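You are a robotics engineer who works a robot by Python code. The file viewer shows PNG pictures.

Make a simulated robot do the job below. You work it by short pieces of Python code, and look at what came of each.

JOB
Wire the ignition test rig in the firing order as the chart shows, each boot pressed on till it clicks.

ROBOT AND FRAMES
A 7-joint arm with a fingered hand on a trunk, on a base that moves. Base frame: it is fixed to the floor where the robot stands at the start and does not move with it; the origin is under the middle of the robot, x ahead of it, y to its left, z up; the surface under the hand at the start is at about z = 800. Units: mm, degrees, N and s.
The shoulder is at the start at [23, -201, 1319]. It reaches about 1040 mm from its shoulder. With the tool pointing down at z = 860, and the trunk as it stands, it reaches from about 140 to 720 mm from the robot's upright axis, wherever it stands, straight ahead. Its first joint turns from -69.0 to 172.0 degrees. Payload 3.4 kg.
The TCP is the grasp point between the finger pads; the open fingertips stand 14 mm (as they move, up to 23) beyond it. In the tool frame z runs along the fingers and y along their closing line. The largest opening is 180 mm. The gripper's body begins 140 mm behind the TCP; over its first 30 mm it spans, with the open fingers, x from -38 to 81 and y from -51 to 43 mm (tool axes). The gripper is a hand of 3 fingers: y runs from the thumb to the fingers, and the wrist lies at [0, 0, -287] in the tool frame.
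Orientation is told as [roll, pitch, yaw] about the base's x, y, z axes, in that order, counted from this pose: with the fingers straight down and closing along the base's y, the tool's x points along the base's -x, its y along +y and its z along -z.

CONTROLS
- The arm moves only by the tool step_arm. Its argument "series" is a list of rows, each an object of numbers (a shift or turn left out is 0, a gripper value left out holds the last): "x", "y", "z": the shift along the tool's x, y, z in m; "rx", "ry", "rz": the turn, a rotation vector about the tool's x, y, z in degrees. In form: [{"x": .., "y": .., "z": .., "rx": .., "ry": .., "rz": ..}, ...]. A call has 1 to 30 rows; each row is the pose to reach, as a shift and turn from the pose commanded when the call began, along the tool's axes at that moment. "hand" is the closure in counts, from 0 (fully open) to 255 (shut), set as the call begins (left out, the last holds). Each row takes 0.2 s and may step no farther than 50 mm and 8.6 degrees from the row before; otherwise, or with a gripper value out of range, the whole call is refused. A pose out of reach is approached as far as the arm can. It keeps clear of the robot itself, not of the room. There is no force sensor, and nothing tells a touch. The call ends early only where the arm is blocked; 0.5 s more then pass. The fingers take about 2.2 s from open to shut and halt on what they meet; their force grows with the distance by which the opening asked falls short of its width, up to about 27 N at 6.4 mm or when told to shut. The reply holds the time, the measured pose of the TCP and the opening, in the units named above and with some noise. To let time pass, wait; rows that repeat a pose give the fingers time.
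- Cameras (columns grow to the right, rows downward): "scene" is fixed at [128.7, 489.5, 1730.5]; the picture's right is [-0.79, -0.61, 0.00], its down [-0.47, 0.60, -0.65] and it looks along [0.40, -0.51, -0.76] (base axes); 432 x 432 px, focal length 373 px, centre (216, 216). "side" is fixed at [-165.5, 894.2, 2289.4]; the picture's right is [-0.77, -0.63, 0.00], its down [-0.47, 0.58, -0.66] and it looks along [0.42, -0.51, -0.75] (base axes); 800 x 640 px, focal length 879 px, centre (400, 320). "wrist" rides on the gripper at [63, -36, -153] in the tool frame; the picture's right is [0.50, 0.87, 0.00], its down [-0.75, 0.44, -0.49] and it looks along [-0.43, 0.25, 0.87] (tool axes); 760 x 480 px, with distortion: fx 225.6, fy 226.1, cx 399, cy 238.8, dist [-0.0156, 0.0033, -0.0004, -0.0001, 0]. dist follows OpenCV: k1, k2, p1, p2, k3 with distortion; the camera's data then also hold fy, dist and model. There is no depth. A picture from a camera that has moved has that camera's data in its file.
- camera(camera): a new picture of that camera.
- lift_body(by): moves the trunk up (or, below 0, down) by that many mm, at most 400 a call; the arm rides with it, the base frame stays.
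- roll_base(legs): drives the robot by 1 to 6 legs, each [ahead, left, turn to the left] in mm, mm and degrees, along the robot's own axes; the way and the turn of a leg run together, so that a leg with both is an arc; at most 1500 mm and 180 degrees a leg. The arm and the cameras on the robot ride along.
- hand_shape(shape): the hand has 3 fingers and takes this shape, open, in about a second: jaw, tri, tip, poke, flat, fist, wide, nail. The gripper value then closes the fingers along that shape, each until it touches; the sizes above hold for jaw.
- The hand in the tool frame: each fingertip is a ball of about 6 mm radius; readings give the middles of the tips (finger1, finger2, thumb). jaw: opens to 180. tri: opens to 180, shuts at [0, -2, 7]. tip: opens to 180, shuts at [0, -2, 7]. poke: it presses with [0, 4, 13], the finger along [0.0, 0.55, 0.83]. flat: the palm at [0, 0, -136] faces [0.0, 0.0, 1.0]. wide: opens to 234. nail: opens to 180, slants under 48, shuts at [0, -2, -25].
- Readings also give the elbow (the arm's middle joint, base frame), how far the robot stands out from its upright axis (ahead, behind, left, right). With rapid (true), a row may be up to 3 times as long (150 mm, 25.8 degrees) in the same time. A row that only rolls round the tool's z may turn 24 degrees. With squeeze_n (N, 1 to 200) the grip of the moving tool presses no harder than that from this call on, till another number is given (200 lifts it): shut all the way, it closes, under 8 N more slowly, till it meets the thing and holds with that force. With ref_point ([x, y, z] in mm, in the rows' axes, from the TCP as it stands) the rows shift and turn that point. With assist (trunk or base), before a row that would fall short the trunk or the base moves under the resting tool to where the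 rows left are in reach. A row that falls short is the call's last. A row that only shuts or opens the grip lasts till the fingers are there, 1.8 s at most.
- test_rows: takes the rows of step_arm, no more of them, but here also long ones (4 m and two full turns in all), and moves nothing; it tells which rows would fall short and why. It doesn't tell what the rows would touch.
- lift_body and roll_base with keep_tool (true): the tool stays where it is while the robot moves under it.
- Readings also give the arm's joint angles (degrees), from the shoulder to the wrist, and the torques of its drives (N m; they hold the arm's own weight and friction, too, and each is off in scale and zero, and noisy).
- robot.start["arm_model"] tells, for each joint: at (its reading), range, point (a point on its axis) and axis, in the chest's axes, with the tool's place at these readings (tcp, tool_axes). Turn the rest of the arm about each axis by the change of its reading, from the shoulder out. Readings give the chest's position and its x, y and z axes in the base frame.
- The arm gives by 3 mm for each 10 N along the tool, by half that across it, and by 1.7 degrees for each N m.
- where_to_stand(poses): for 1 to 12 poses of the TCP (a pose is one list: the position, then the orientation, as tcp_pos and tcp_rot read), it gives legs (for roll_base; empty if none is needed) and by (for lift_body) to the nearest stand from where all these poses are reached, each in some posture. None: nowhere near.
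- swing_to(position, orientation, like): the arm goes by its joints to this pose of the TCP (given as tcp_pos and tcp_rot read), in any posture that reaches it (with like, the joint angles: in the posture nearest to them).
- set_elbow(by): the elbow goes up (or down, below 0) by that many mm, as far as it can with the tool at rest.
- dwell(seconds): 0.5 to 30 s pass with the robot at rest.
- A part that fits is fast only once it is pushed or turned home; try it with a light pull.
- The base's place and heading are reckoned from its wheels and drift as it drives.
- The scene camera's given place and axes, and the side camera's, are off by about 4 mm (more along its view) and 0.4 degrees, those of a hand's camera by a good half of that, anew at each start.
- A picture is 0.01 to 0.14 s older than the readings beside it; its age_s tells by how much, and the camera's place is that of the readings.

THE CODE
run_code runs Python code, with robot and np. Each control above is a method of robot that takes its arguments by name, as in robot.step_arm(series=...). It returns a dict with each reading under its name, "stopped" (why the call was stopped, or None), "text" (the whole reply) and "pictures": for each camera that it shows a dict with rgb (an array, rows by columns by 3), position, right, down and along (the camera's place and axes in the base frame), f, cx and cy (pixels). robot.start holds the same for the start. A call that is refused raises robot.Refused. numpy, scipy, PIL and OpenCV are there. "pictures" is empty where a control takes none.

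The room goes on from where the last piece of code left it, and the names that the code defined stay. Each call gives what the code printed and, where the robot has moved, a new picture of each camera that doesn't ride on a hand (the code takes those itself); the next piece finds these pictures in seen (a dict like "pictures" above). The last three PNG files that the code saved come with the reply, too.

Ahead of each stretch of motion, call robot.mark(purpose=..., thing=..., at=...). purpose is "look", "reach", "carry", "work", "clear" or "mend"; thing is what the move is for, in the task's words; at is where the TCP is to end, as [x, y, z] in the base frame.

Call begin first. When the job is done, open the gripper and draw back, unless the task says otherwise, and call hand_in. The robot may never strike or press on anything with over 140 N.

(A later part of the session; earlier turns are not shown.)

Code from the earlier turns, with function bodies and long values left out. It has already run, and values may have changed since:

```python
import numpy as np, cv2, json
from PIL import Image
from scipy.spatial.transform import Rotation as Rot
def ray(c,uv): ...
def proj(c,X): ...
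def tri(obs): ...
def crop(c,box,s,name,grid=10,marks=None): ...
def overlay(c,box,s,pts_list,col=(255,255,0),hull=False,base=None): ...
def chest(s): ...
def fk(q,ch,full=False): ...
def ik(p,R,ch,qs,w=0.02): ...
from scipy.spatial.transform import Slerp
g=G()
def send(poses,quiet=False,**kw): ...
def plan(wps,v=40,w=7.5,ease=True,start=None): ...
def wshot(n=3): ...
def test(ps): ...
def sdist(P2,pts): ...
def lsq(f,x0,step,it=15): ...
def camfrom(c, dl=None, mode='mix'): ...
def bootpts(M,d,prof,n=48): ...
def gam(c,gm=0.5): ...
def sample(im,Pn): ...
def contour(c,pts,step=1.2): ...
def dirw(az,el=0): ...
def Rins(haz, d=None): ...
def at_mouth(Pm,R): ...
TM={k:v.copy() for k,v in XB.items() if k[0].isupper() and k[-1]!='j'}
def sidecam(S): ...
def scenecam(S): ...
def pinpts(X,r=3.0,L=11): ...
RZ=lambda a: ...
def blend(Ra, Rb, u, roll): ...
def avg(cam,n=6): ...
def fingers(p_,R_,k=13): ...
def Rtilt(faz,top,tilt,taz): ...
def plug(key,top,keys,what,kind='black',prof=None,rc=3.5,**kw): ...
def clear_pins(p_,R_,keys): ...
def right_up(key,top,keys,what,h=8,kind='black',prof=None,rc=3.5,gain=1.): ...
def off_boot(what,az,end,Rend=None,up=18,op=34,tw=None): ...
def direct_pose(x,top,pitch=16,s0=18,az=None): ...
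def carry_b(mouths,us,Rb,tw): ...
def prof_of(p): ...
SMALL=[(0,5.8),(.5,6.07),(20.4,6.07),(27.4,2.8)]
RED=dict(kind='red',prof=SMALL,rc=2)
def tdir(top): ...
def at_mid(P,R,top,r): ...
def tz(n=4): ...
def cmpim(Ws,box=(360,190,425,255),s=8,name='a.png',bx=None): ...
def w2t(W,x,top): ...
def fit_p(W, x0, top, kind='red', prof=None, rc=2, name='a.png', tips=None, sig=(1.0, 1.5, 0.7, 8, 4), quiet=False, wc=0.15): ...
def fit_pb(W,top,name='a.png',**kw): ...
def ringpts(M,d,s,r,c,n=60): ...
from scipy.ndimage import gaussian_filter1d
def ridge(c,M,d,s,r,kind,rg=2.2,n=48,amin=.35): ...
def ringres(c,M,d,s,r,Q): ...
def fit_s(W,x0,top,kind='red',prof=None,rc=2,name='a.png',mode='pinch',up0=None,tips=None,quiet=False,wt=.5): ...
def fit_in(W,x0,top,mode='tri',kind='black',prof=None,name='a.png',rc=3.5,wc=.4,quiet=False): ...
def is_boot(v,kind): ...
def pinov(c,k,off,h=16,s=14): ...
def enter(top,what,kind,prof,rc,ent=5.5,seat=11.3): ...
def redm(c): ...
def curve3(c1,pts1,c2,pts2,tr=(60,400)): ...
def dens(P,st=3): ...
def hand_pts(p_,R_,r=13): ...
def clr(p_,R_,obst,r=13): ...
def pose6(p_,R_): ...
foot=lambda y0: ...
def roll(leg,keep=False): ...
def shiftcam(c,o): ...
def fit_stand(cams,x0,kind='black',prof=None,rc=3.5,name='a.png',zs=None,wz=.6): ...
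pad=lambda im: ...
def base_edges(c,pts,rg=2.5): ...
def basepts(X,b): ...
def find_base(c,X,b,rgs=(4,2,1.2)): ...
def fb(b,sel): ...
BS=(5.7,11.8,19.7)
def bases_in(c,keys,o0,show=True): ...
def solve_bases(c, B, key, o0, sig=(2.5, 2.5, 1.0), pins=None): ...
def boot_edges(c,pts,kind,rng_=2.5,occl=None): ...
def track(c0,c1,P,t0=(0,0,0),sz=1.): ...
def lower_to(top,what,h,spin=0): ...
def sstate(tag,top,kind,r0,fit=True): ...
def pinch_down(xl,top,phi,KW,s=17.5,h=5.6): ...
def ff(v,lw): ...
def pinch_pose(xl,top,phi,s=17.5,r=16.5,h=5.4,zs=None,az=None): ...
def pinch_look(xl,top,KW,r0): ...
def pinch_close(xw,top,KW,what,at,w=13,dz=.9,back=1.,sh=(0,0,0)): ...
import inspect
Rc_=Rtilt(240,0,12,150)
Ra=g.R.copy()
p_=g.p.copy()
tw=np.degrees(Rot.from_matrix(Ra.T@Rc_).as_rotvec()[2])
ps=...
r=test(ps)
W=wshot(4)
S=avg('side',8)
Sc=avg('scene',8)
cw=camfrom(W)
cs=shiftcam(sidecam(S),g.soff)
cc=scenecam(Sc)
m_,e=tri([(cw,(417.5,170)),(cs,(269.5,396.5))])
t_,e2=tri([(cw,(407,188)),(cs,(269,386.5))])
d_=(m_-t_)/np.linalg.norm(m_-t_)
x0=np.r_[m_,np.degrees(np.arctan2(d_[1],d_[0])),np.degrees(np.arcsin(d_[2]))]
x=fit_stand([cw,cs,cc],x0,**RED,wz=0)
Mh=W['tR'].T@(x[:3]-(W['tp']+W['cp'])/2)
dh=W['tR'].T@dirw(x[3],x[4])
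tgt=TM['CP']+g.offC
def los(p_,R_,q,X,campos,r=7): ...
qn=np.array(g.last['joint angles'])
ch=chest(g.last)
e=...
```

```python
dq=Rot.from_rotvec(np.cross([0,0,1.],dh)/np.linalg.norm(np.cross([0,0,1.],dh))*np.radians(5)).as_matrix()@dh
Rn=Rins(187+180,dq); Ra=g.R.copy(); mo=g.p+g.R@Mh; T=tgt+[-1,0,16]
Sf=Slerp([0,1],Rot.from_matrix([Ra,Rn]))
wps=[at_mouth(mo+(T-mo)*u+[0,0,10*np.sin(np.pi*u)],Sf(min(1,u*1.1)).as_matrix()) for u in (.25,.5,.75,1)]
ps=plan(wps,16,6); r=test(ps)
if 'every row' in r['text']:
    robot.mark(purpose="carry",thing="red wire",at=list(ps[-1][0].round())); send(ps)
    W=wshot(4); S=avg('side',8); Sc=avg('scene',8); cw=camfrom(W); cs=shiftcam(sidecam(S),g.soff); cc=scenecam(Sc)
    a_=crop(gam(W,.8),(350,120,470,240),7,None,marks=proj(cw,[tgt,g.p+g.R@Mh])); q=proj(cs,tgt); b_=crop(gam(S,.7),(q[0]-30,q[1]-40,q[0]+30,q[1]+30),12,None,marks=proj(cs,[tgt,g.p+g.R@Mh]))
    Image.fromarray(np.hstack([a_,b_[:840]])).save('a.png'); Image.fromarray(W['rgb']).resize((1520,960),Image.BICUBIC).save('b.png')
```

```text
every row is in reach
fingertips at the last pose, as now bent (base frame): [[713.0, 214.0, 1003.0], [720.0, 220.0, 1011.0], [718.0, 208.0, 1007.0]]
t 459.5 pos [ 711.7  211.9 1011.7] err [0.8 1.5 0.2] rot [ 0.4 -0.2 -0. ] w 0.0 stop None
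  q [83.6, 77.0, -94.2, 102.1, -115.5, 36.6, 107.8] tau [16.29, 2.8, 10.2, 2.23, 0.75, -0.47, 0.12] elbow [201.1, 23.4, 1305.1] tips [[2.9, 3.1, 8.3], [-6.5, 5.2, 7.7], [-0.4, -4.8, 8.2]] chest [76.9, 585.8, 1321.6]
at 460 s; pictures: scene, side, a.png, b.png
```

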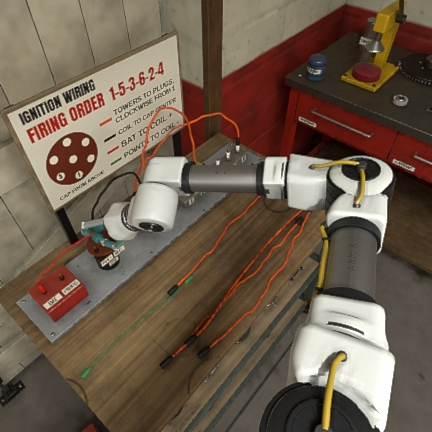

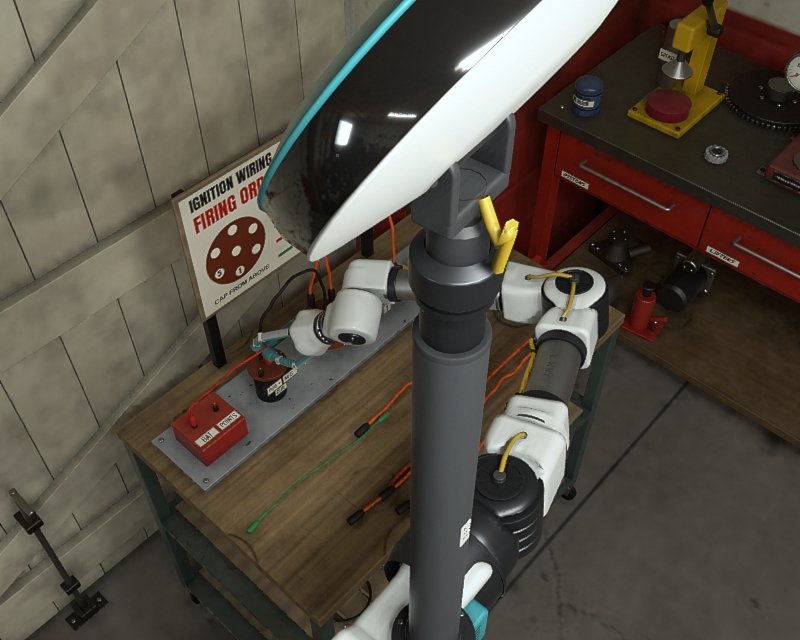

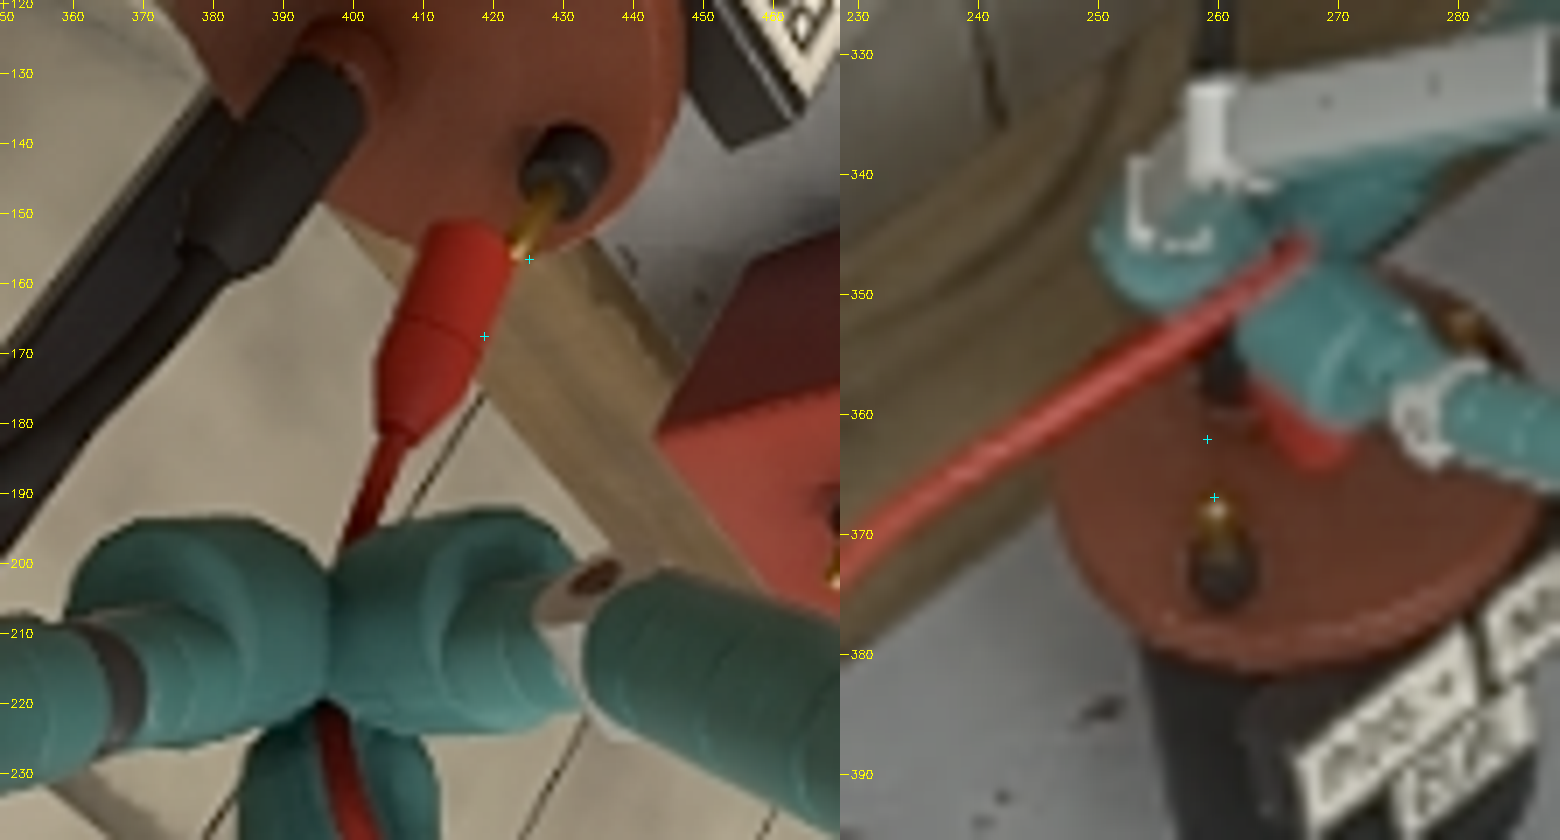

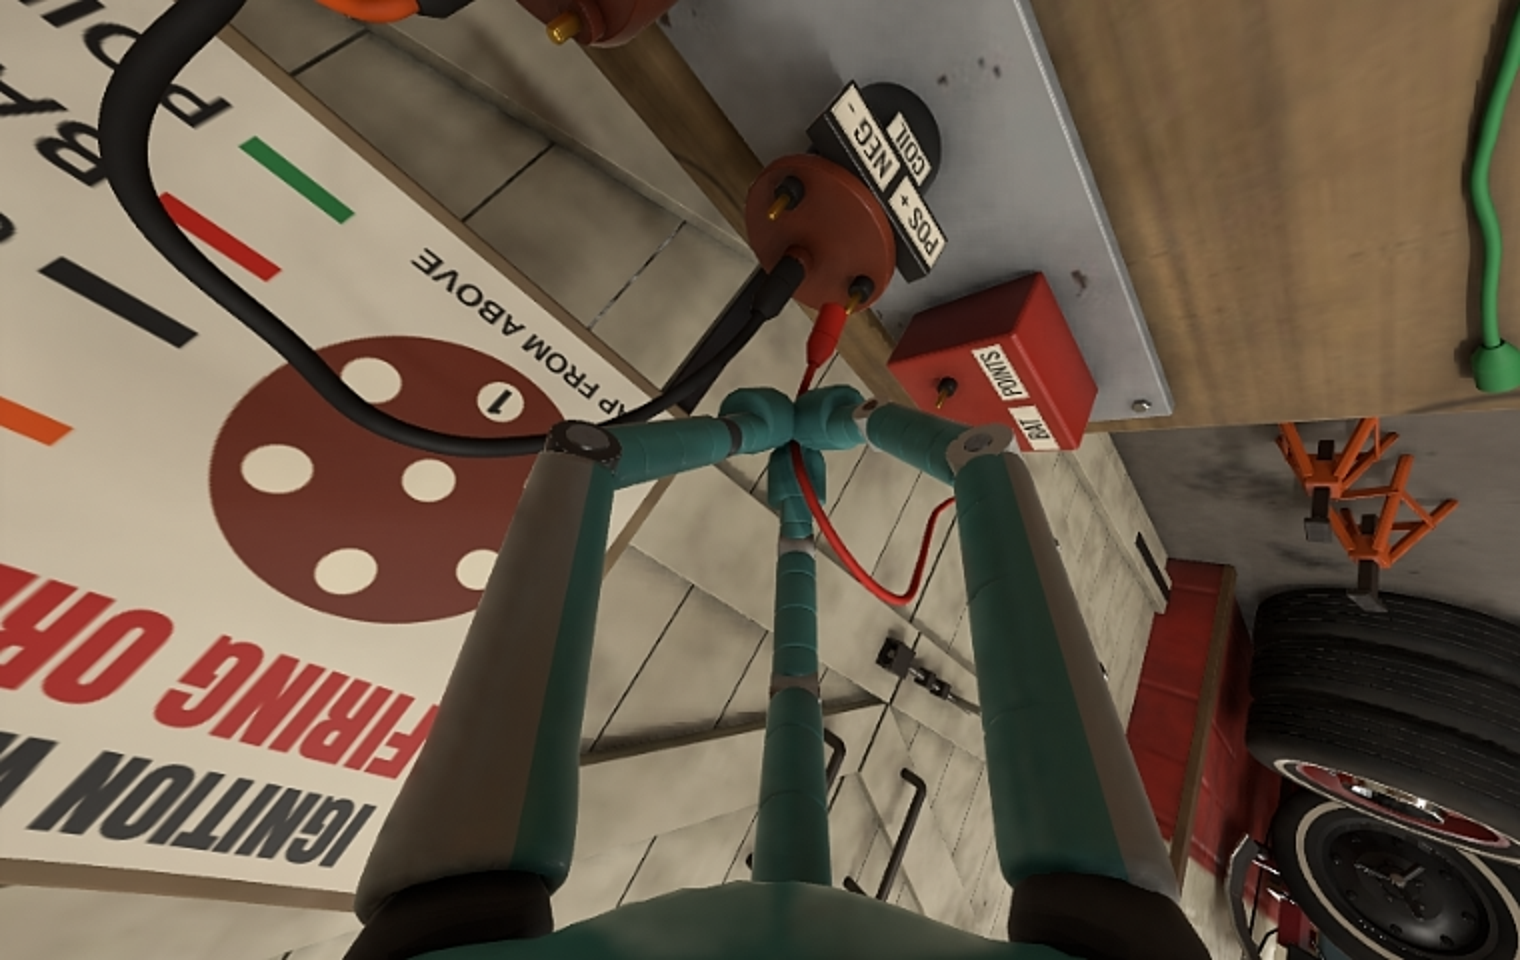

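```python
def fit_hang(cw,cs,x0,kind,anchor,dist0,name='a.png',wd=.5,side_ok=lambda e:True):
    prof=SMALL; L=prof[-1][0]; x=np.array(x0,float); rob=lambda r,k:np.sign(r)*np.sqrt(np.log1p((r/k)**2))*k; cams=[cw]+([cs] if cs is not None else [])
    for rg in(3.5,2.2,1.4):
        ED=[]; M,d=x[:3],dirw(x[3],x[4])
        for c in cams:
            a=proj(c,M-d*L); b=proj(c,M-d*(L+15)); u=(b-a)/np.linalg.norm(b-a); k=c['f']/np.linalg.norm(M-c['position'])
            E=boot_edges(c,bootpts(M,d,prof),kind,rg if k>.8 else max(rg*.6,1.2),lambda e,t:(t and kind!='green') or ((e-a)@u>-1.5*k and abs((e-a)@[u[1],-u[0]])<3*k)).reshape(-1,2)
            if c is cs: E=np.array([e for e in E if side_ok(e)]).reshape(-1,2)
            ED.append(E)
        Q=(ridge(cw,M,d,14.9,6.07,kind,min(rg,2.2)),ridge(cw,M,d,27.5,2.3,kind,min(rg,1.6),n=24,amin=.6))
        def f(x):
            M,d=x[:3],dirw(x[3],x[4]); out=[[(np.linalg.norm(M-d*L-anchor)-dist0)*wd],(d-dirw(x0[3],x0[4]))*.5]
            for c,E_ in zip(cams,ED): out.append(rob(sdist(proj(c,bootpts(M,d,prof,32)),E_),.4)*(1 if c is cw else .9) if len(E_) else np.zeros(0))
            return np.concatenate(out+[rob(ringres(cw,M,d,14.9,6.07,Q[0]),.4)*.7,rob(ringres(cw,M,d,27.5,2.3,Q[1]),.4)*.5])
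        # local tilt parameters (no pole at plumb)
        d0=dirw(x[3],x[4]); e1=np.cross(d0,[0,1.,0]); e1/=np.linalg.norm(e1); e2=np.cross(d0,e1)
        def X(v): d=d0+e1*v[3]+e2*v[4]; d/=np.linalg.norm(d); return np.r_[v[:3],np.degrees(np.arctan2(d[1],d[0])),np.degrees(np.arcsin(d[2]))]
        v,r_=lsq(lambda v:f(X(v)),np.r_[x[:3],0,0],np.array([.1,.1,.1,.005,.005]),10); x=X(v)
    ims=[]; M,d=x[:3],dirw(x[3],x[4])
    for c,E_ in zip(cams,ED):
        q=proj(c,M-d*L*.3); h,s=(28,12) if 'dist' in c else (14,24); box=[int(q[0])-h,int(q[1])-h,int(q[0])+h,int(q[1])+h]; mk=np.vstack([E_,*Q]) if c is cw else E_
        im=overlay(c,box,s,[bootpts(M,d,prof)],hull=True,base=crop(gam(c,.7),box,s,None,marks=mk if len(mk) else None))
        ims.append(overlay(c,box,s,[basepts(g.tgt,BS),pinpts(g.tgt,2.1,11)],col=(0,255,0),hull=True,base=im))
    if name: Image.fromarray(np.hstack(ims)).save(name)
    print('mouth-target',(M-g.tgt).round(2),'d',d.round(3),'tilt',round(90+x[4],1),'tail dist',np.linalg.norm(M-d*L-anchor).round(1),[len(e) for e in ED],len(Q[0]),'rms',np.sqrt(np.mean(r_**2)).round(2)); return x
B,ims=bases_in(cw,['CP','CN','PTS'],g.offC); o,hd=solve_bases(cw,B,'CP',g.offC); print(o,hd); g.tgt=TM['CP']+o
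Bs,ims2=bases_in(cs,['CP','PTS'],o); Image.fromarray(np.hstack(ims+ims2)).save('b.png')
```

```text
CP [-1.75 -1.79] 46;  CN [-1.41 -2.6 ] 51;  PTS [-2.08 -0.71] 35;
[ 0.43428487 -4.77924383 -0.05713957] -0.35290617829717974
  CP [-0.84  2.04] 18;  PTS [-0.54  1.52] 21;
at 460 s; pictures: b.png
```

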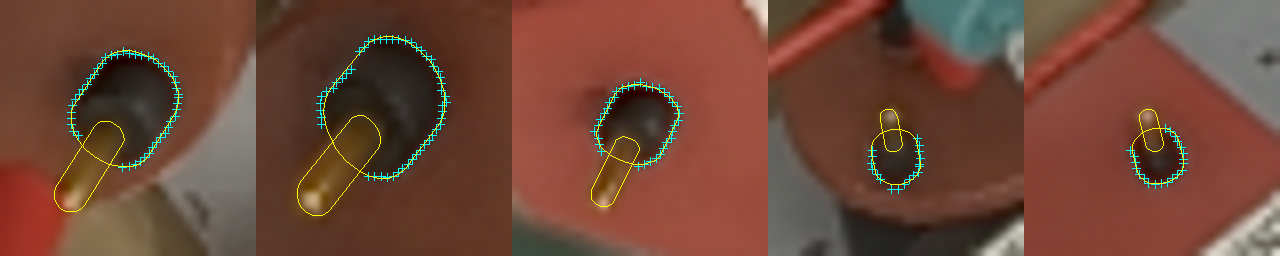

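```python
def side_at(S,key,tg):
    c=sidecam(S); f=find_base(c,tg,BS,(5,2.5,1.2)); sh=f[0]-proj(c,tg); c['cx']+=sh[0]; c['cy']+=sh[1]; print('side shift',sh.round(2),len(f[1])); return c
cs=side_at(S,'CP',g.tgt); g.csh=(cs['cx'],cs['cy'])
m_,e=tri([(cw,(416,155)),(cs,(268,361.3))]); print(m_-g.tgt,e)
an=(W['tp']+W['cp'])/2+W['tR']@np.array([-1,1,8.]); o_,dr=ray(cw,(406.3,181.5)); ts=np.arange(150,260,.1); P_=o_+ts[:,None]*dr; t_=P_[np.argmin(np.abs(np.linalg.norm(P_-m_,axis=1)-27.4)+np.abs(np.linalg.norm(P_-an,axis=1)-46)*.3)]; print(t_-g.tgt,np.linalg.norm(t_-an),np.linalg.norm(t_-m_))
d_=(m_-t_)/np.linalg.norm(m_-t_); x0=np.r_[m_,np.degrees(np.arctan2(d_[1],d_[0])),np.degrees(np.arcsin(d_[2]))]
x=fit_hang(cw,cs,x0,'red',an,46,wd=.1)
```

```text
side shift [-1.83  2.24] 19
[-15.03479931 -12.12718577  20.90679779] [array([-0.9,  0.4]), array([0.1, 0.4])]
[-16.1464583   -6.29575555  47.6615339 ] 38.790109204946305 27.40542406631199
mouth-target [-14.84 -10.98  18.84] d [-0.067 -0.219 -0.973] tilt 13.2 tail dist 41.7 [63, 1] 18 rms 0.2
at 460 s; pictures: a.png
```

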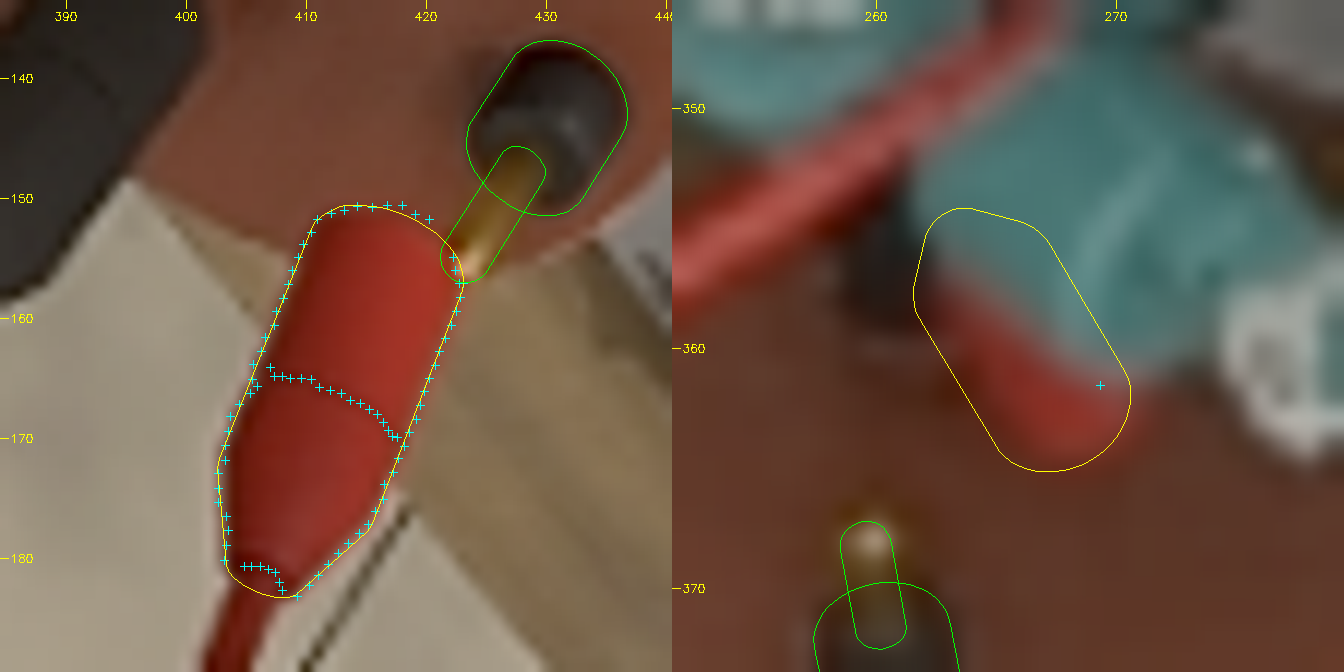

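```python
def side_edges(c,pts,kind,rg):
    im=c['rgb'].astype(np.float32); Pn,Nn=contour(c,pts); t=np.arange(-rg-2,rg+2.01,.1); V=sample(im,Pn[:,None]+t[None,:,None]*Nn[:,None]); out=[]
    for p,n,v in zip(Pn,Nn,V):
        y=(v[:,0]-.8*(v[:,1]+v[:,2])) if kind=='red' else (v[:,1]-.6*(v[:,0]+v[:,2]))
        if ((v[:,1]>v[:,0])&(v[:,2]>v[:,0])&(v[:,2]>.75*v[:,1])).any(): continue
        gc=-gaussian_filter1d(y,5,order=1,mode='nearest')*10; ok=np.abs(t)<=rg; k=np.argmax(np.where(ok,gc,-9))
        if gc[k]<5 or abs(t[k])>rg-.15: continue
        out.append(p+n*t[k])
    return np.array(out).reshape(-1,2)
src=inspect.getsource(fit_hang).replace("if c is cs: E=np.array([e for e in E if side_ok(e)]).reshape(-1,2)","if c is cs: E=np.array([e for e in side_edges(c,bootpts(M,d,prof),kind,max(rg*.55,1.1)) if side_ok(e) and (e-a)@u<-1]).reshape(-1,2)")
exec(src); g.src_hang=src
x=fit_hang(cw,cs,x,'red',an,46,wd=.1)
```

```text
mouth-target [-16.11 -11.38  19.93] d [-0.059 -0.211 -0.976] tilt 12.7 tail dist 40.1 [62, 12] 17 rms 0.23
at 460 s; pictures: a.png
```

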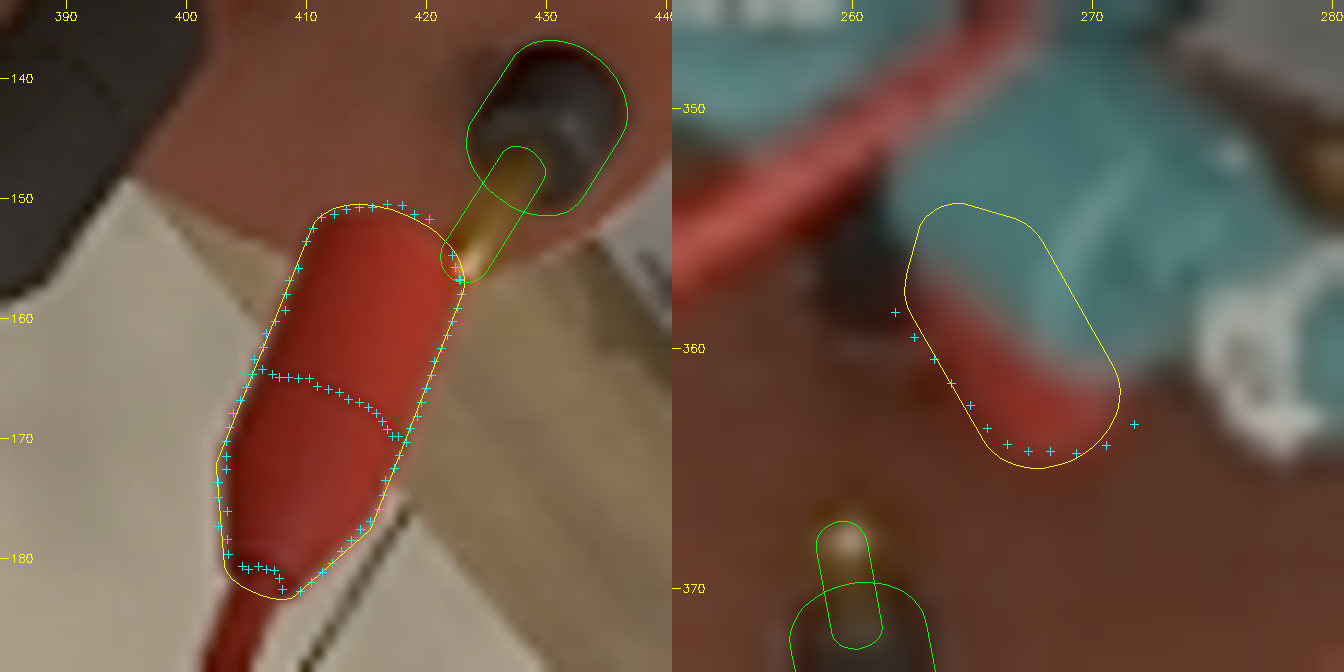

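```python
def hang_move(x,W,h,gain=1.,spin=0,n=None):
    v=dirw(x[3],x[4]); ax=np.cross(v,[0,0,-1.]); a_=np.arcsin(np.linalg.norm(ax))*gain; Q=RZ(spin)@Rot.from_rotvec(ax/np.linalg.norm(ax)*a_).as_matrix()
    g.M=W['tR'].T@(x[:3]-(W['tp']+W['cp'])/2); g.d=W['tR'].T@v
    mo=g.p+g.R@g.M; T=mo+(g.tgt-x[:3])+[0,0,h]; Sf=Slerp([0,1],Rot.from_matrix([g.R,Q@g.R])); n=n or max(3,int(np.degrees(Rot.from_matrix(Q).magnitude())/4)+2)
    return [at_mouth(mo+(T-mo)*np.array([u,u,u**1.5]),Sf(u).as_matrix()) for u in np.sin(np.arange(1,n+1)/n*np.pi/2)]
def hang_look(key,keys,kind,dist0,wd=.15):
    W=wshot(4); S=avg('side',10); cw=camfrom(W); o0=g.tgt-TM[key]; B,_=bases_in(cw,keys,o0)
    if key in B: o,hd=solve_bases(cw,B,key,o0,sig=(1.5,1.5,.7)); g.tgt=TM[key]+o; print('off',o.round(2))
    cs=side_at(S,key,g.tgt); p_=(W['tp']+W['cp'])/2; d_=W['tR']@g.d; x0=np.r_[p_+W['tR']@g.M,np.degrees(np.arctan2(d_[1],d_[0])),np.degrees(np.arcsin(d_[2]))]
    g.hl=(W,cw,cs,x0,p_+W['tR']@np.array([-1,1,8.])); return fit_hang(cw,cs,x0,kind,g.hl[4],dist0,wd=wd),W
ps=hang_move(x,W,10,1.05); r=test(ps); print(clr(*ps[-1],{'K':g.ob['K']},7))
if 'every row' in r['text']:
    robot.mark(purpose="work",thing="red wire's boot",at=list((ps[-1][0]-[0,0,15]).round())); send(ps); x,W=hang_look('CP',['CP','CN','PTS'],'red',40)
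```

```text
every row is in reach
fingertips at the last pose, as now bent (base frame): [[726.0, 212.0, 994.0], [732.0, 215.0, 1002.0], [730.0, 205.0, 996.0]]
{'K': (32.5, 't')}
t 462.0 pos [ 722.9  207.4 1000.5] err [ 0.3  1.1 -0. ] rot [ 0.3 -0.3  0.2] w 0.0 stop None
  q [77.0, 78.5, -95.9, 94.7, -91.8, 18.4, 90.0] tau [15.63, 4.49, 10.07, 2.43, 1.03, -0.56, 0.1] elbow [186.8, 18.0, 1292.5] tips [[2.9, 3.1, 8.3], [-6.7, 6.5, 8.6], [-0.4, -4.8, 8.2]] chest [76.8, 585.5, 1321.6]
  CP [-0.32 -0.23] 47;  CN [ 0.06 -0.98] 57;  PTS [-1.03  0.66] 38;
off [ 0.41 -5.17  0.06]
side shift [-2.02  2.38] 17
mouth-target [-5.71 -1.58 11.25] d [-0.278  0.158 -0.948] tilt 18.6 tail dist 40.9 [2, 1] 8 rms 0.12
at 462 s; pictures: scene, side, a.png
```

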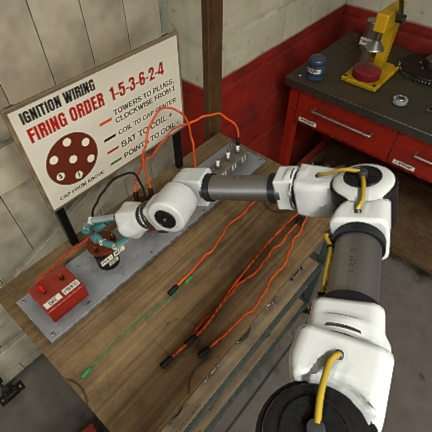

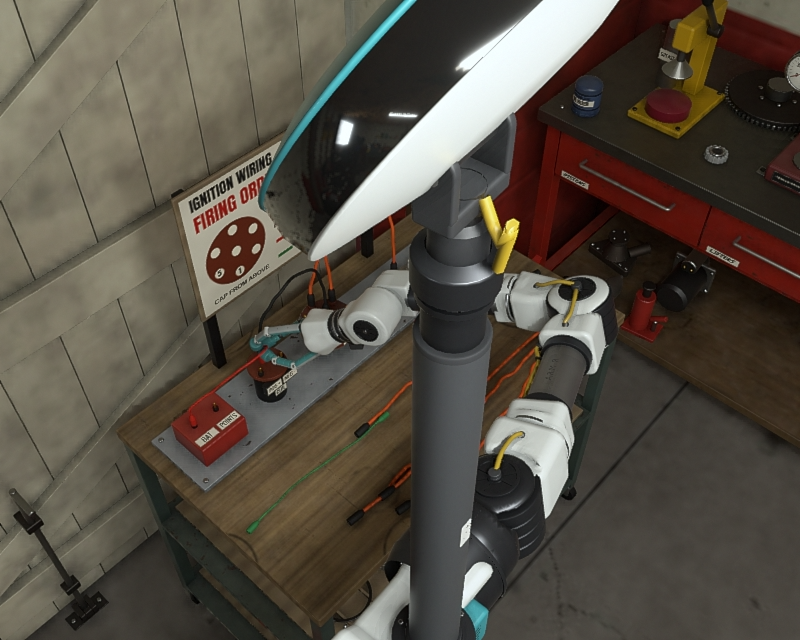

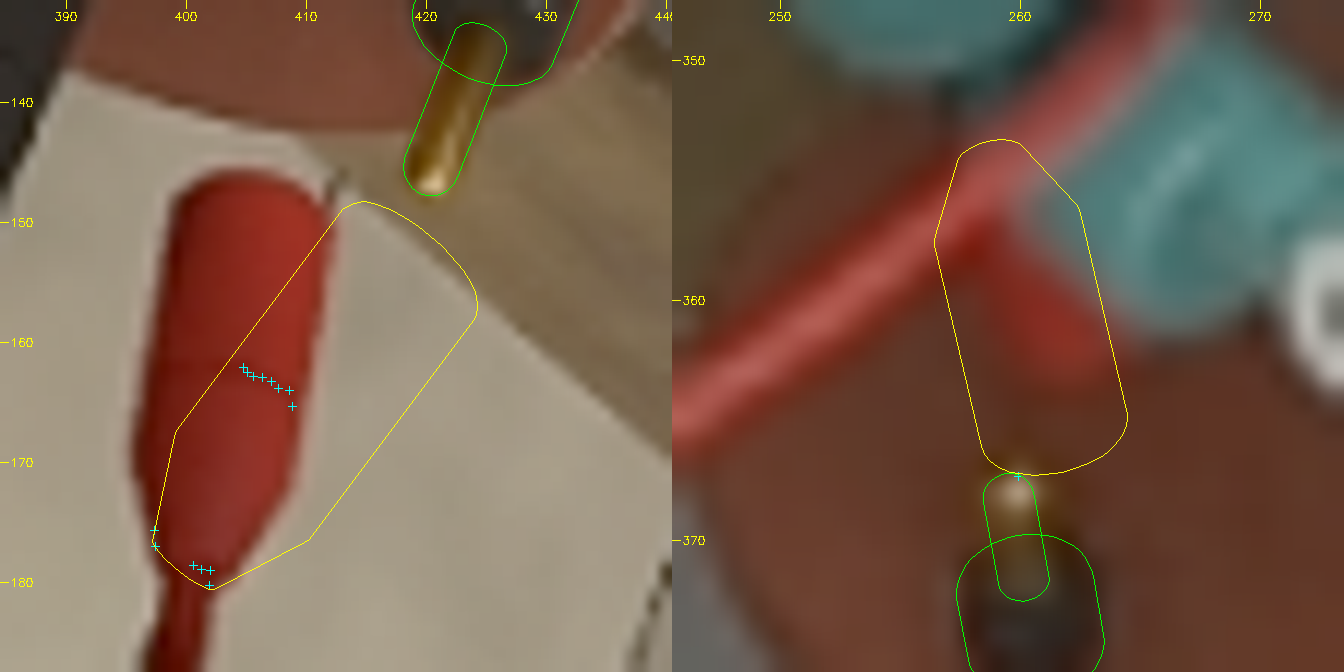

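```python
def red_axis(c,box,kind='red'):
    # mouth and tail pixels of the hanging boot from its silhouette
    x0,y0,x1,y1=box; im=cv2.GaussianBlur(c['rgb'][y0:y1,x0:x1].astype(np.float32),(0,0),.5); m=((im[...,0]>3.2*im[...,1])&(im[...,0]>30)) if kind=='red' else ((im[...,1]>1.35*im[...,0])&(im[...,1]>1.35*im[...,2]))
    m=cv2.morphologyEx(m.astype(np.uint8),cv2.MORPH_OPEN,cv2.getStructuringElement(cv2.MORPH_ELLIPSE,(7,7))); n,lab,st,_=cv2.connectedComponentsWithStats(m); k=1+np.argmax(st[1:,4]); P=np.argwhere(lab==k)[:,::-1]+[x0,y0]
    mu=P.mean(0); u=np.linalg.svd(P-mu,full_matrices=False)[2][0]; u*=np.sign(u@(np.array([396,210])-mu)); s=(P-mu)@u; return mu+u*(s.min()+3),mu+u*(s.max()+1)
W=wshot(4); S=avg('side',10); cw=camfrom(W); cs=side_at(S,'CP',g.tgt); an=(W['tp']+W['cp'])/2+W['tR']@np.array([-1,1,8.])
a_,b_=red_axis(W,(360,130,440,195)); print(a_,b_)
def init_hang(cw,a_,b_,an,dist0,k):
    o_,dr=ray(cw,b_); ts=np.arange(165,260,.1); P_=o_+ts[:,None]*dr; t_=P_[np.argmin(np.abs(np.linalg.norm(P_-an,axis=1)-dist0))]
    o_,dr=ray(cw,a_); ts=np.arange(0,40,.1)+(t_-o_)@dr; P_=o_+ts[:,None]*dr; m_=P_[np.argmin(np.abs(np.linalg.norm(P_-t_,axis=1)-27.4))]; d_=(m_-t_)/np.linalg.norm(m_-t_)
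    return np.r_[m_,np.degrees(np.arctan2(d_[1],d_[0])),np.degrees(np.arcsin(d_[2]))]
x0=init_hang(cw,a_,b_,an,40,'red'); print(x0)
x=fit_hang(cw,cs,x0,'red',an,40,wd=.15); print(W['tR'].T@(x[:3]-W['tp']),W['tR'].T@dirw(x[3],x[4]),g.M,g.d)
Image.fromarray(W['rgb']).resize((1520,960),Image.BICUBIC).save('b.png')
```

```text
side shift [-2.01  2.35] 17
[405.50891816 149.7866154 ] [400.13270681 180.86481958]
[ 745.81600913  202.89190173  934.22541651 -100.9776828   -75.33740204]
mouth-target [  1.9  -11.17  11.24] d [ 0.056 -0.198 -0.979] tilt 11.9 tail dist 39.5 [67, 9] 15 rms 0.22
[ 39.93102545 -13.75706553  57.28494542] [ 0.76957471 -0.25388238  0.5859168 ] [40.6374909  -1.9073922  59.51209738] [ 0.79097581 -0.04308346  0.61032866]
at 462 s; pictures: a.png, b.png
```

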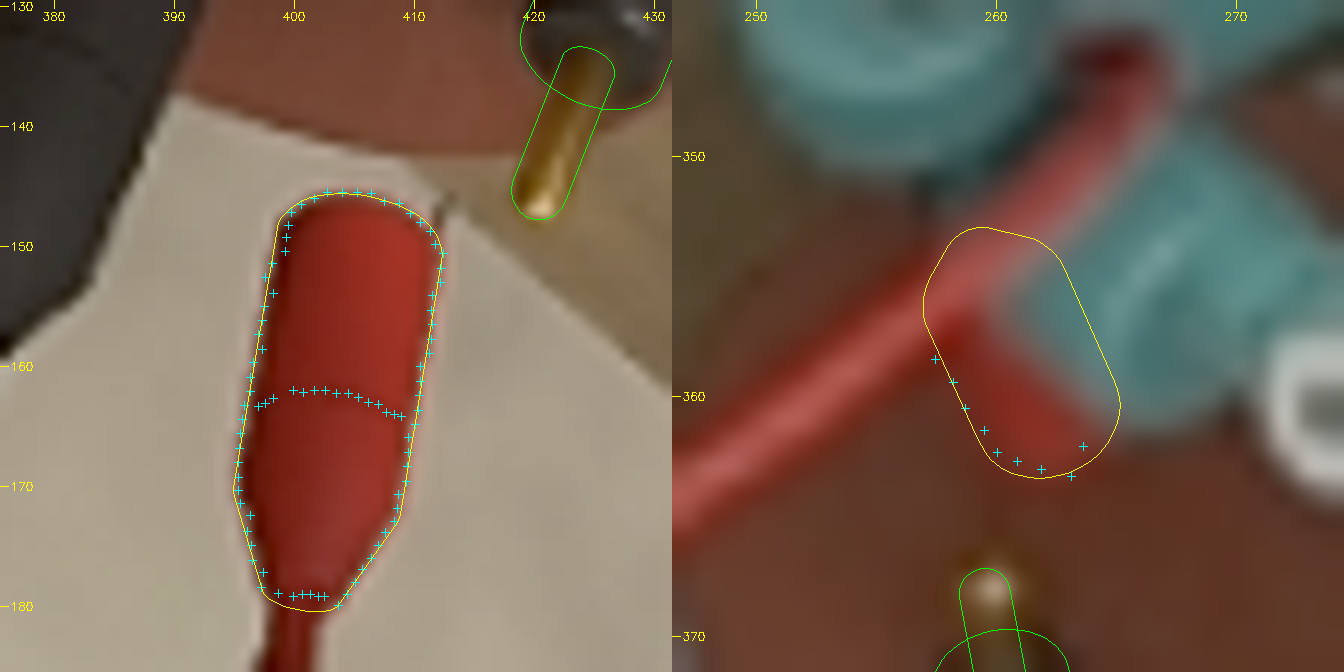

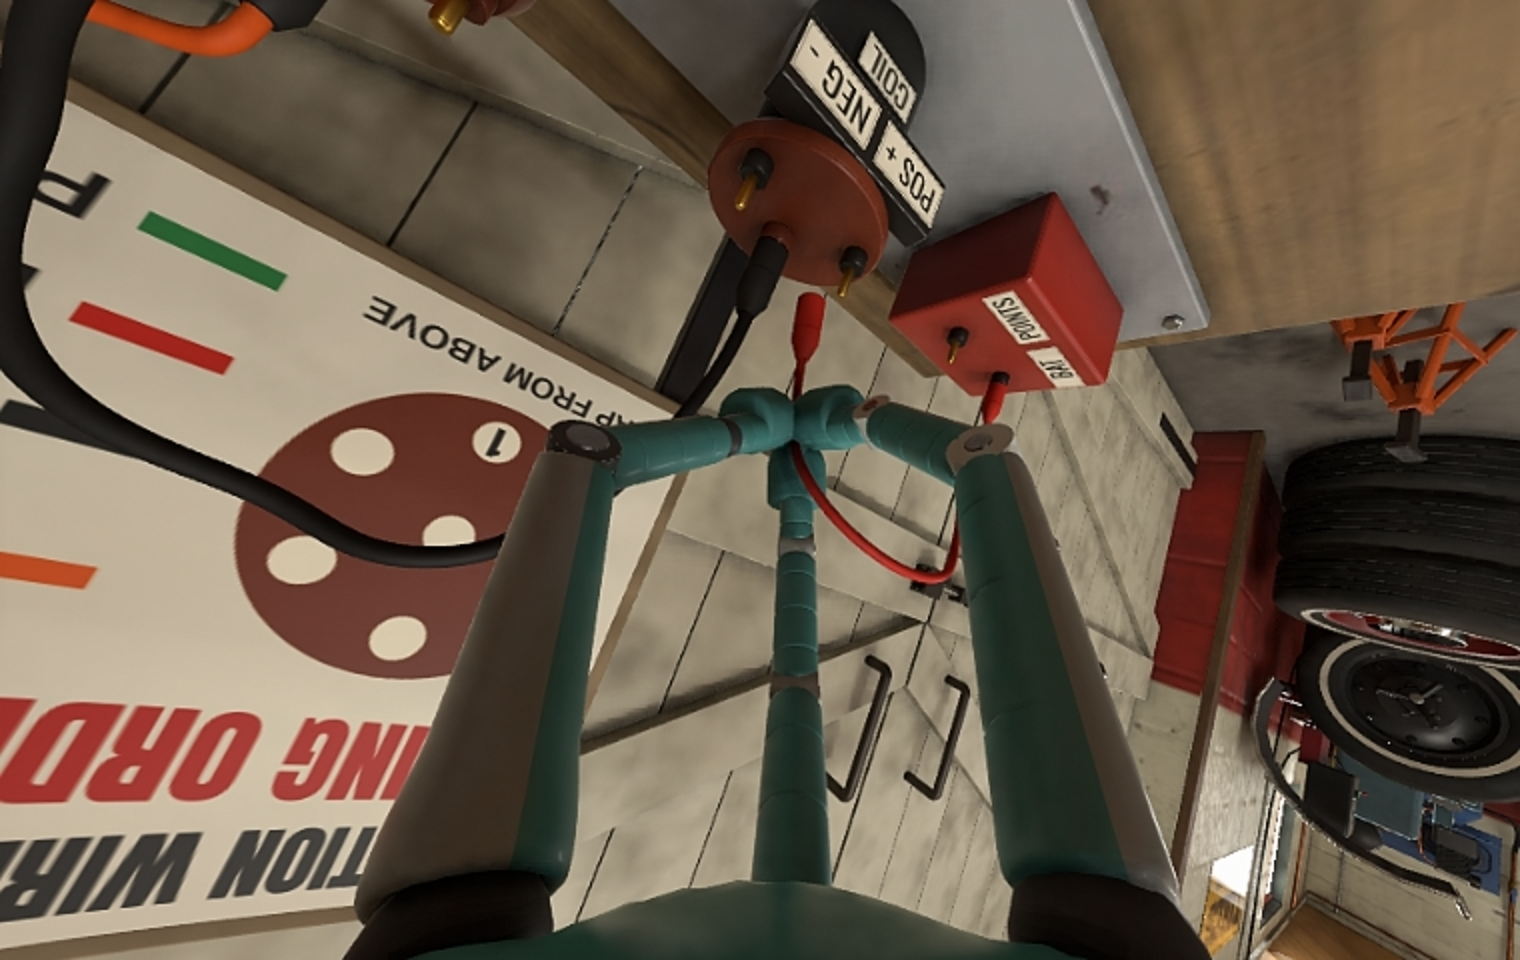

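```python
def hang_shift(x,W,h,n=3):
    v=dirw(x[3],x[4]); g.M=W['tR'].T@(x[:3]-(W['tp']+W['cp'])/2); g.d=W['tR'].T@v; dl=g.tgt+v/v[2]*h-x[:3]
    return [(g.p+dl*np.array([u,u,u**2]),g.R) for u in np.sin(np.arange(1,n+1)/n*np.pi/2)]
def hang_look(key,keys,kind,dist0,wd=.15,box=(360,120,445,192)):
    W=wshot(4); S=avg('side',10); cw=camfrom(W); o0=g.tgt-TM[key]; B,_=bases_in(cw,keys,o0)
    if key in B: o,hd=solve_bases(cw,B,key,o0,sig=(1.5,1.5,.7)); g.tgt=TM[key]+o; print('off',o.round(2))
    cs=side_at(S,key,g.tgt); an=(W['tp']+W['cp'])/2+W['tR']@np.array([-1,1,8.]); a_,b_=red_axis(W,box,kind); x0=init_hang(cw,a_,b_,an,dist0,kind)
    g.hl=(W,cw,cs,x0,an); return fit_hang(cw,cs,x0,kind,an,dist0,wd=wd),W
send(hang_shift(x,W,7,4)); x,W=hang_look('CP',['CP','CN','PTS'],'red',40)
```

```text
t 464.2 pos [719.6 219.3 996.5] err [-0.7  0.4  0.2] rot [ 0.3 -0.3  0.2] w 0.0 stop None
  q [77.2, 78.1, -95.7, 96.4, -97.8, 18.9, 96.4] tau [14.57, 5.52, 9.92, 2.38, 1.2, -0.66, 0.04] elbow [192.6, 18.0, 1291.9] tips [[2.9, 3.1, 8.3], [-6.7, 6.5, 8.6], [-0.4, -4.8, 8.2]] chest [76.7, 585.5, 1321.6]
  CP [ 0.14 -0.71] 52;  CN [ 0.73 -1.3 ] 56;  PTS [-0.91  0.17] 40;
off [ 0.43 -5.28 -0.54]
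side shift [-2.07  1.95] 19
mouth-target [-2.31  2.63  7.52] d [ 0.048 -0.163 -0.985] tilt 9.8 tail dist 39.1 [67, 10] 16 rms 0.21
at 464 s; pictures: scene, side, a.png
```

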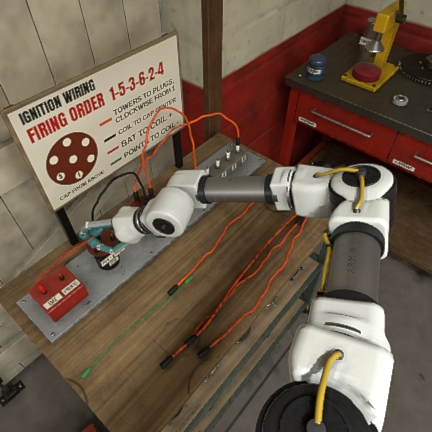

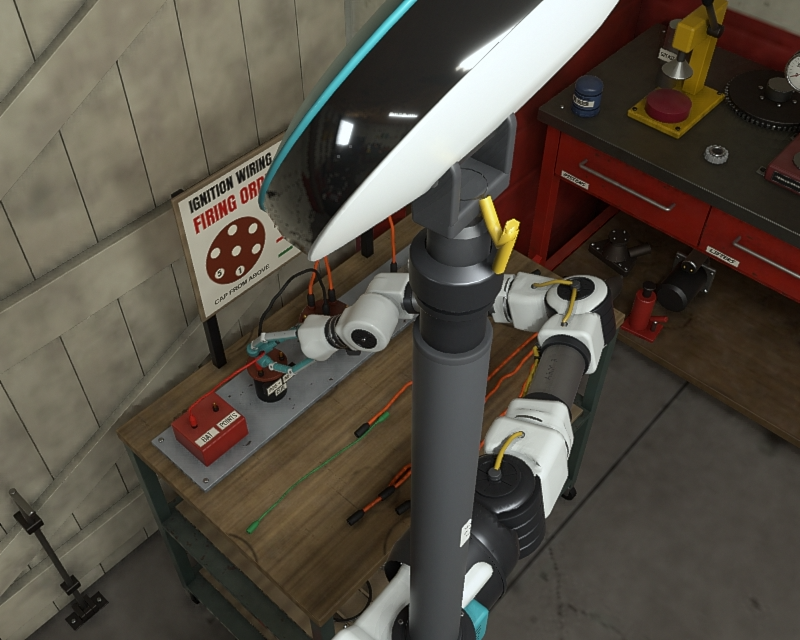

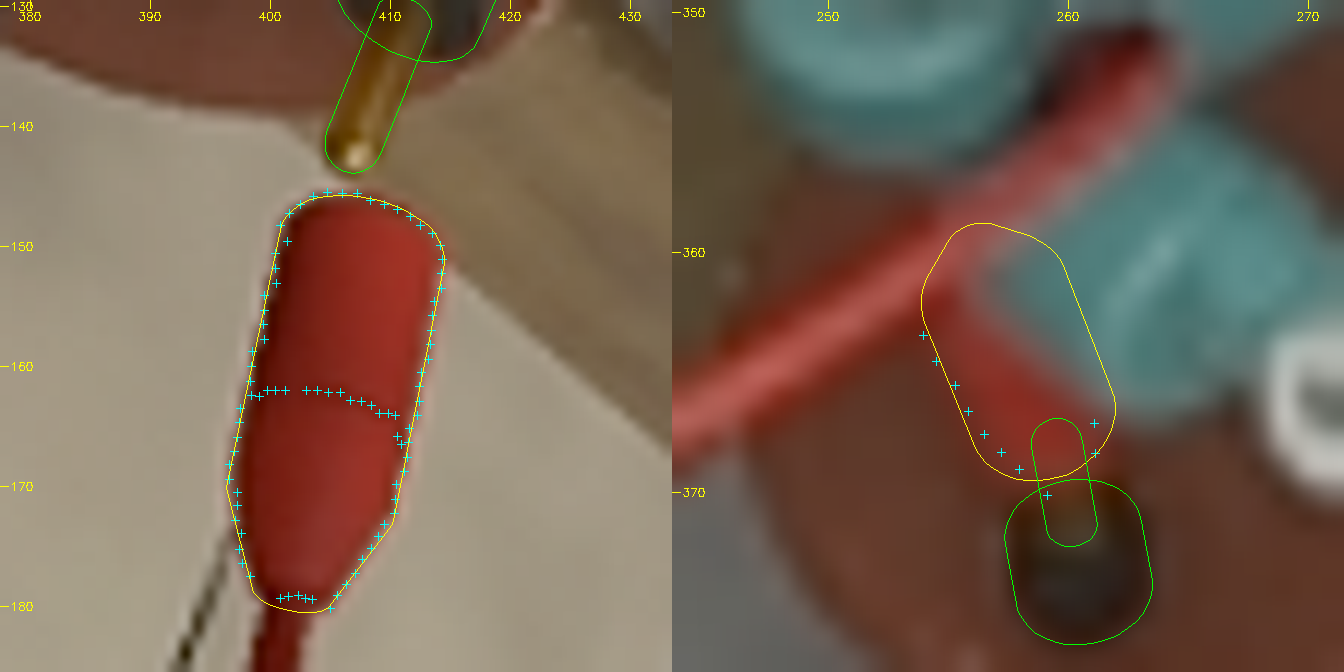

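```python
send(hang_shift(x,W,4.2,2)); x,W=hang_look('CP',['CP','CN','PTS'],'red',39.6)
```

```text
t 464.9 pos [722.  218.  994.3] err [-0.4  1.1  1.3] rot [ 0.3 -0.3  0.2] w 0.0 stop None
  q [76.8, 77.8, -95.8, 95.6, -96.8, 18.4, 95.3] tau [14.74, 4.6, 9.99, 1.99, 0.99, -0.68, 0.13] elbow [193.8, 20.3, 1292.0] tips [[2.9, 3.1, 8.3], [-6.7, 6.5, 8.6], [-0.4, -4.8, 8.2]] chest [76.9, 585.5, 1321.6]
  CP [-0.22  0.75] 49;  CN [0.26 0.29] 63;  PTS [-1.14  1.17] 39;
off [ 1.01 -4.96 -0.25]
side shift [-1.75  2.14] 19
mouth-target [0.47 1.87 3.97] d [ 0.07  -0.141 -0.987] tilt 9.1 tail dist 39.7 [66, 12] 17 rms 0.22
at 465 s; pictures: scene, side, a.png
```

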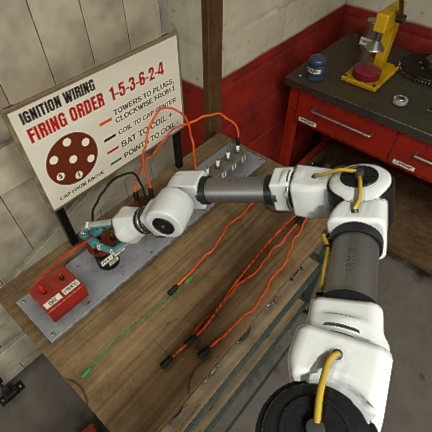

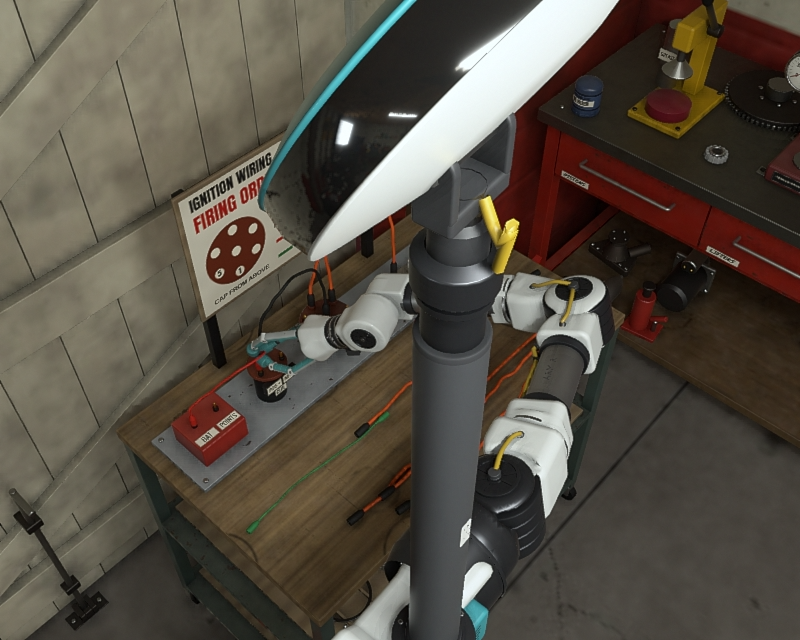

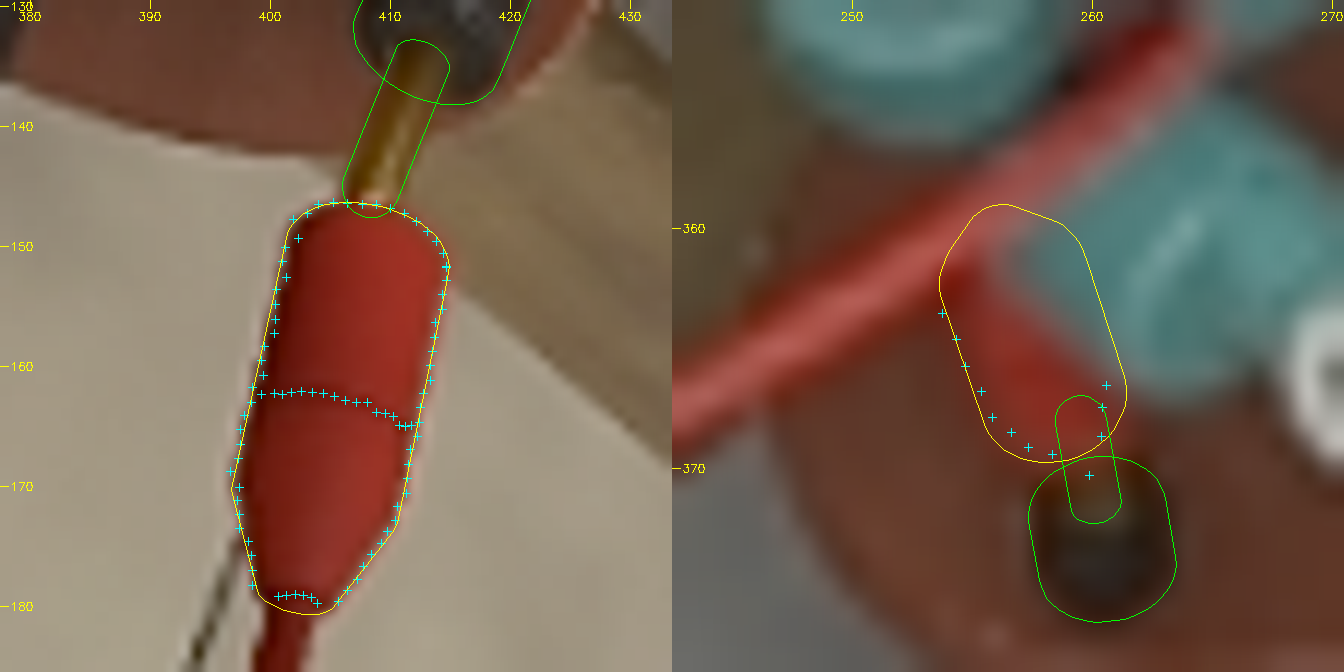

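```python
p_=g.p.copy(); xprev=x.copy(); Wprev=W
send([(p_+d_,g.R) for d_ in np.array([[-.5,-1.5,-.8],[-.6,-1.9,-2.4],[-.5,-2,-4],[-.4,-2.2,-5.8],[-.2,-2.7,-7.6]])]); x,W=hang_look('CP',['CN','PTS'],'red',39.6)
```

```text
t 467.2 pos [720.7 215.9 987.1] err [-1.5  1.7  1.7] rot [ 0.3 -0.3  0.3] w 0.0 stop None
  q [79.4, 77.5, -100.1, 95.0, -95.6, 16.5, 94.4] tau [14.3, 3.42, 9.54, 2.21, 0.91, -0.45, 0.12] elbow [195.5, 20.3, 1292.1] tips [[2.9, 3.1, 8.3], [-6.7, 6.5, 8.6], [-0.4, -4.8, 8.2]] chest [76.4, 585.3, 1320.4]
  CN [ 0.07 -0.98] 65;  PTS [-0.78  0.58] 39;
side shift [-1.69  2.57] 25
mouth-target [0.34 0.14 0.18] d [-0.032 -0.167 -0.985] tilt 9.8 tail dist 38.0 [66, 9] 17 rms 0.2
at 467 s; pictures: scene, side, a.png
```

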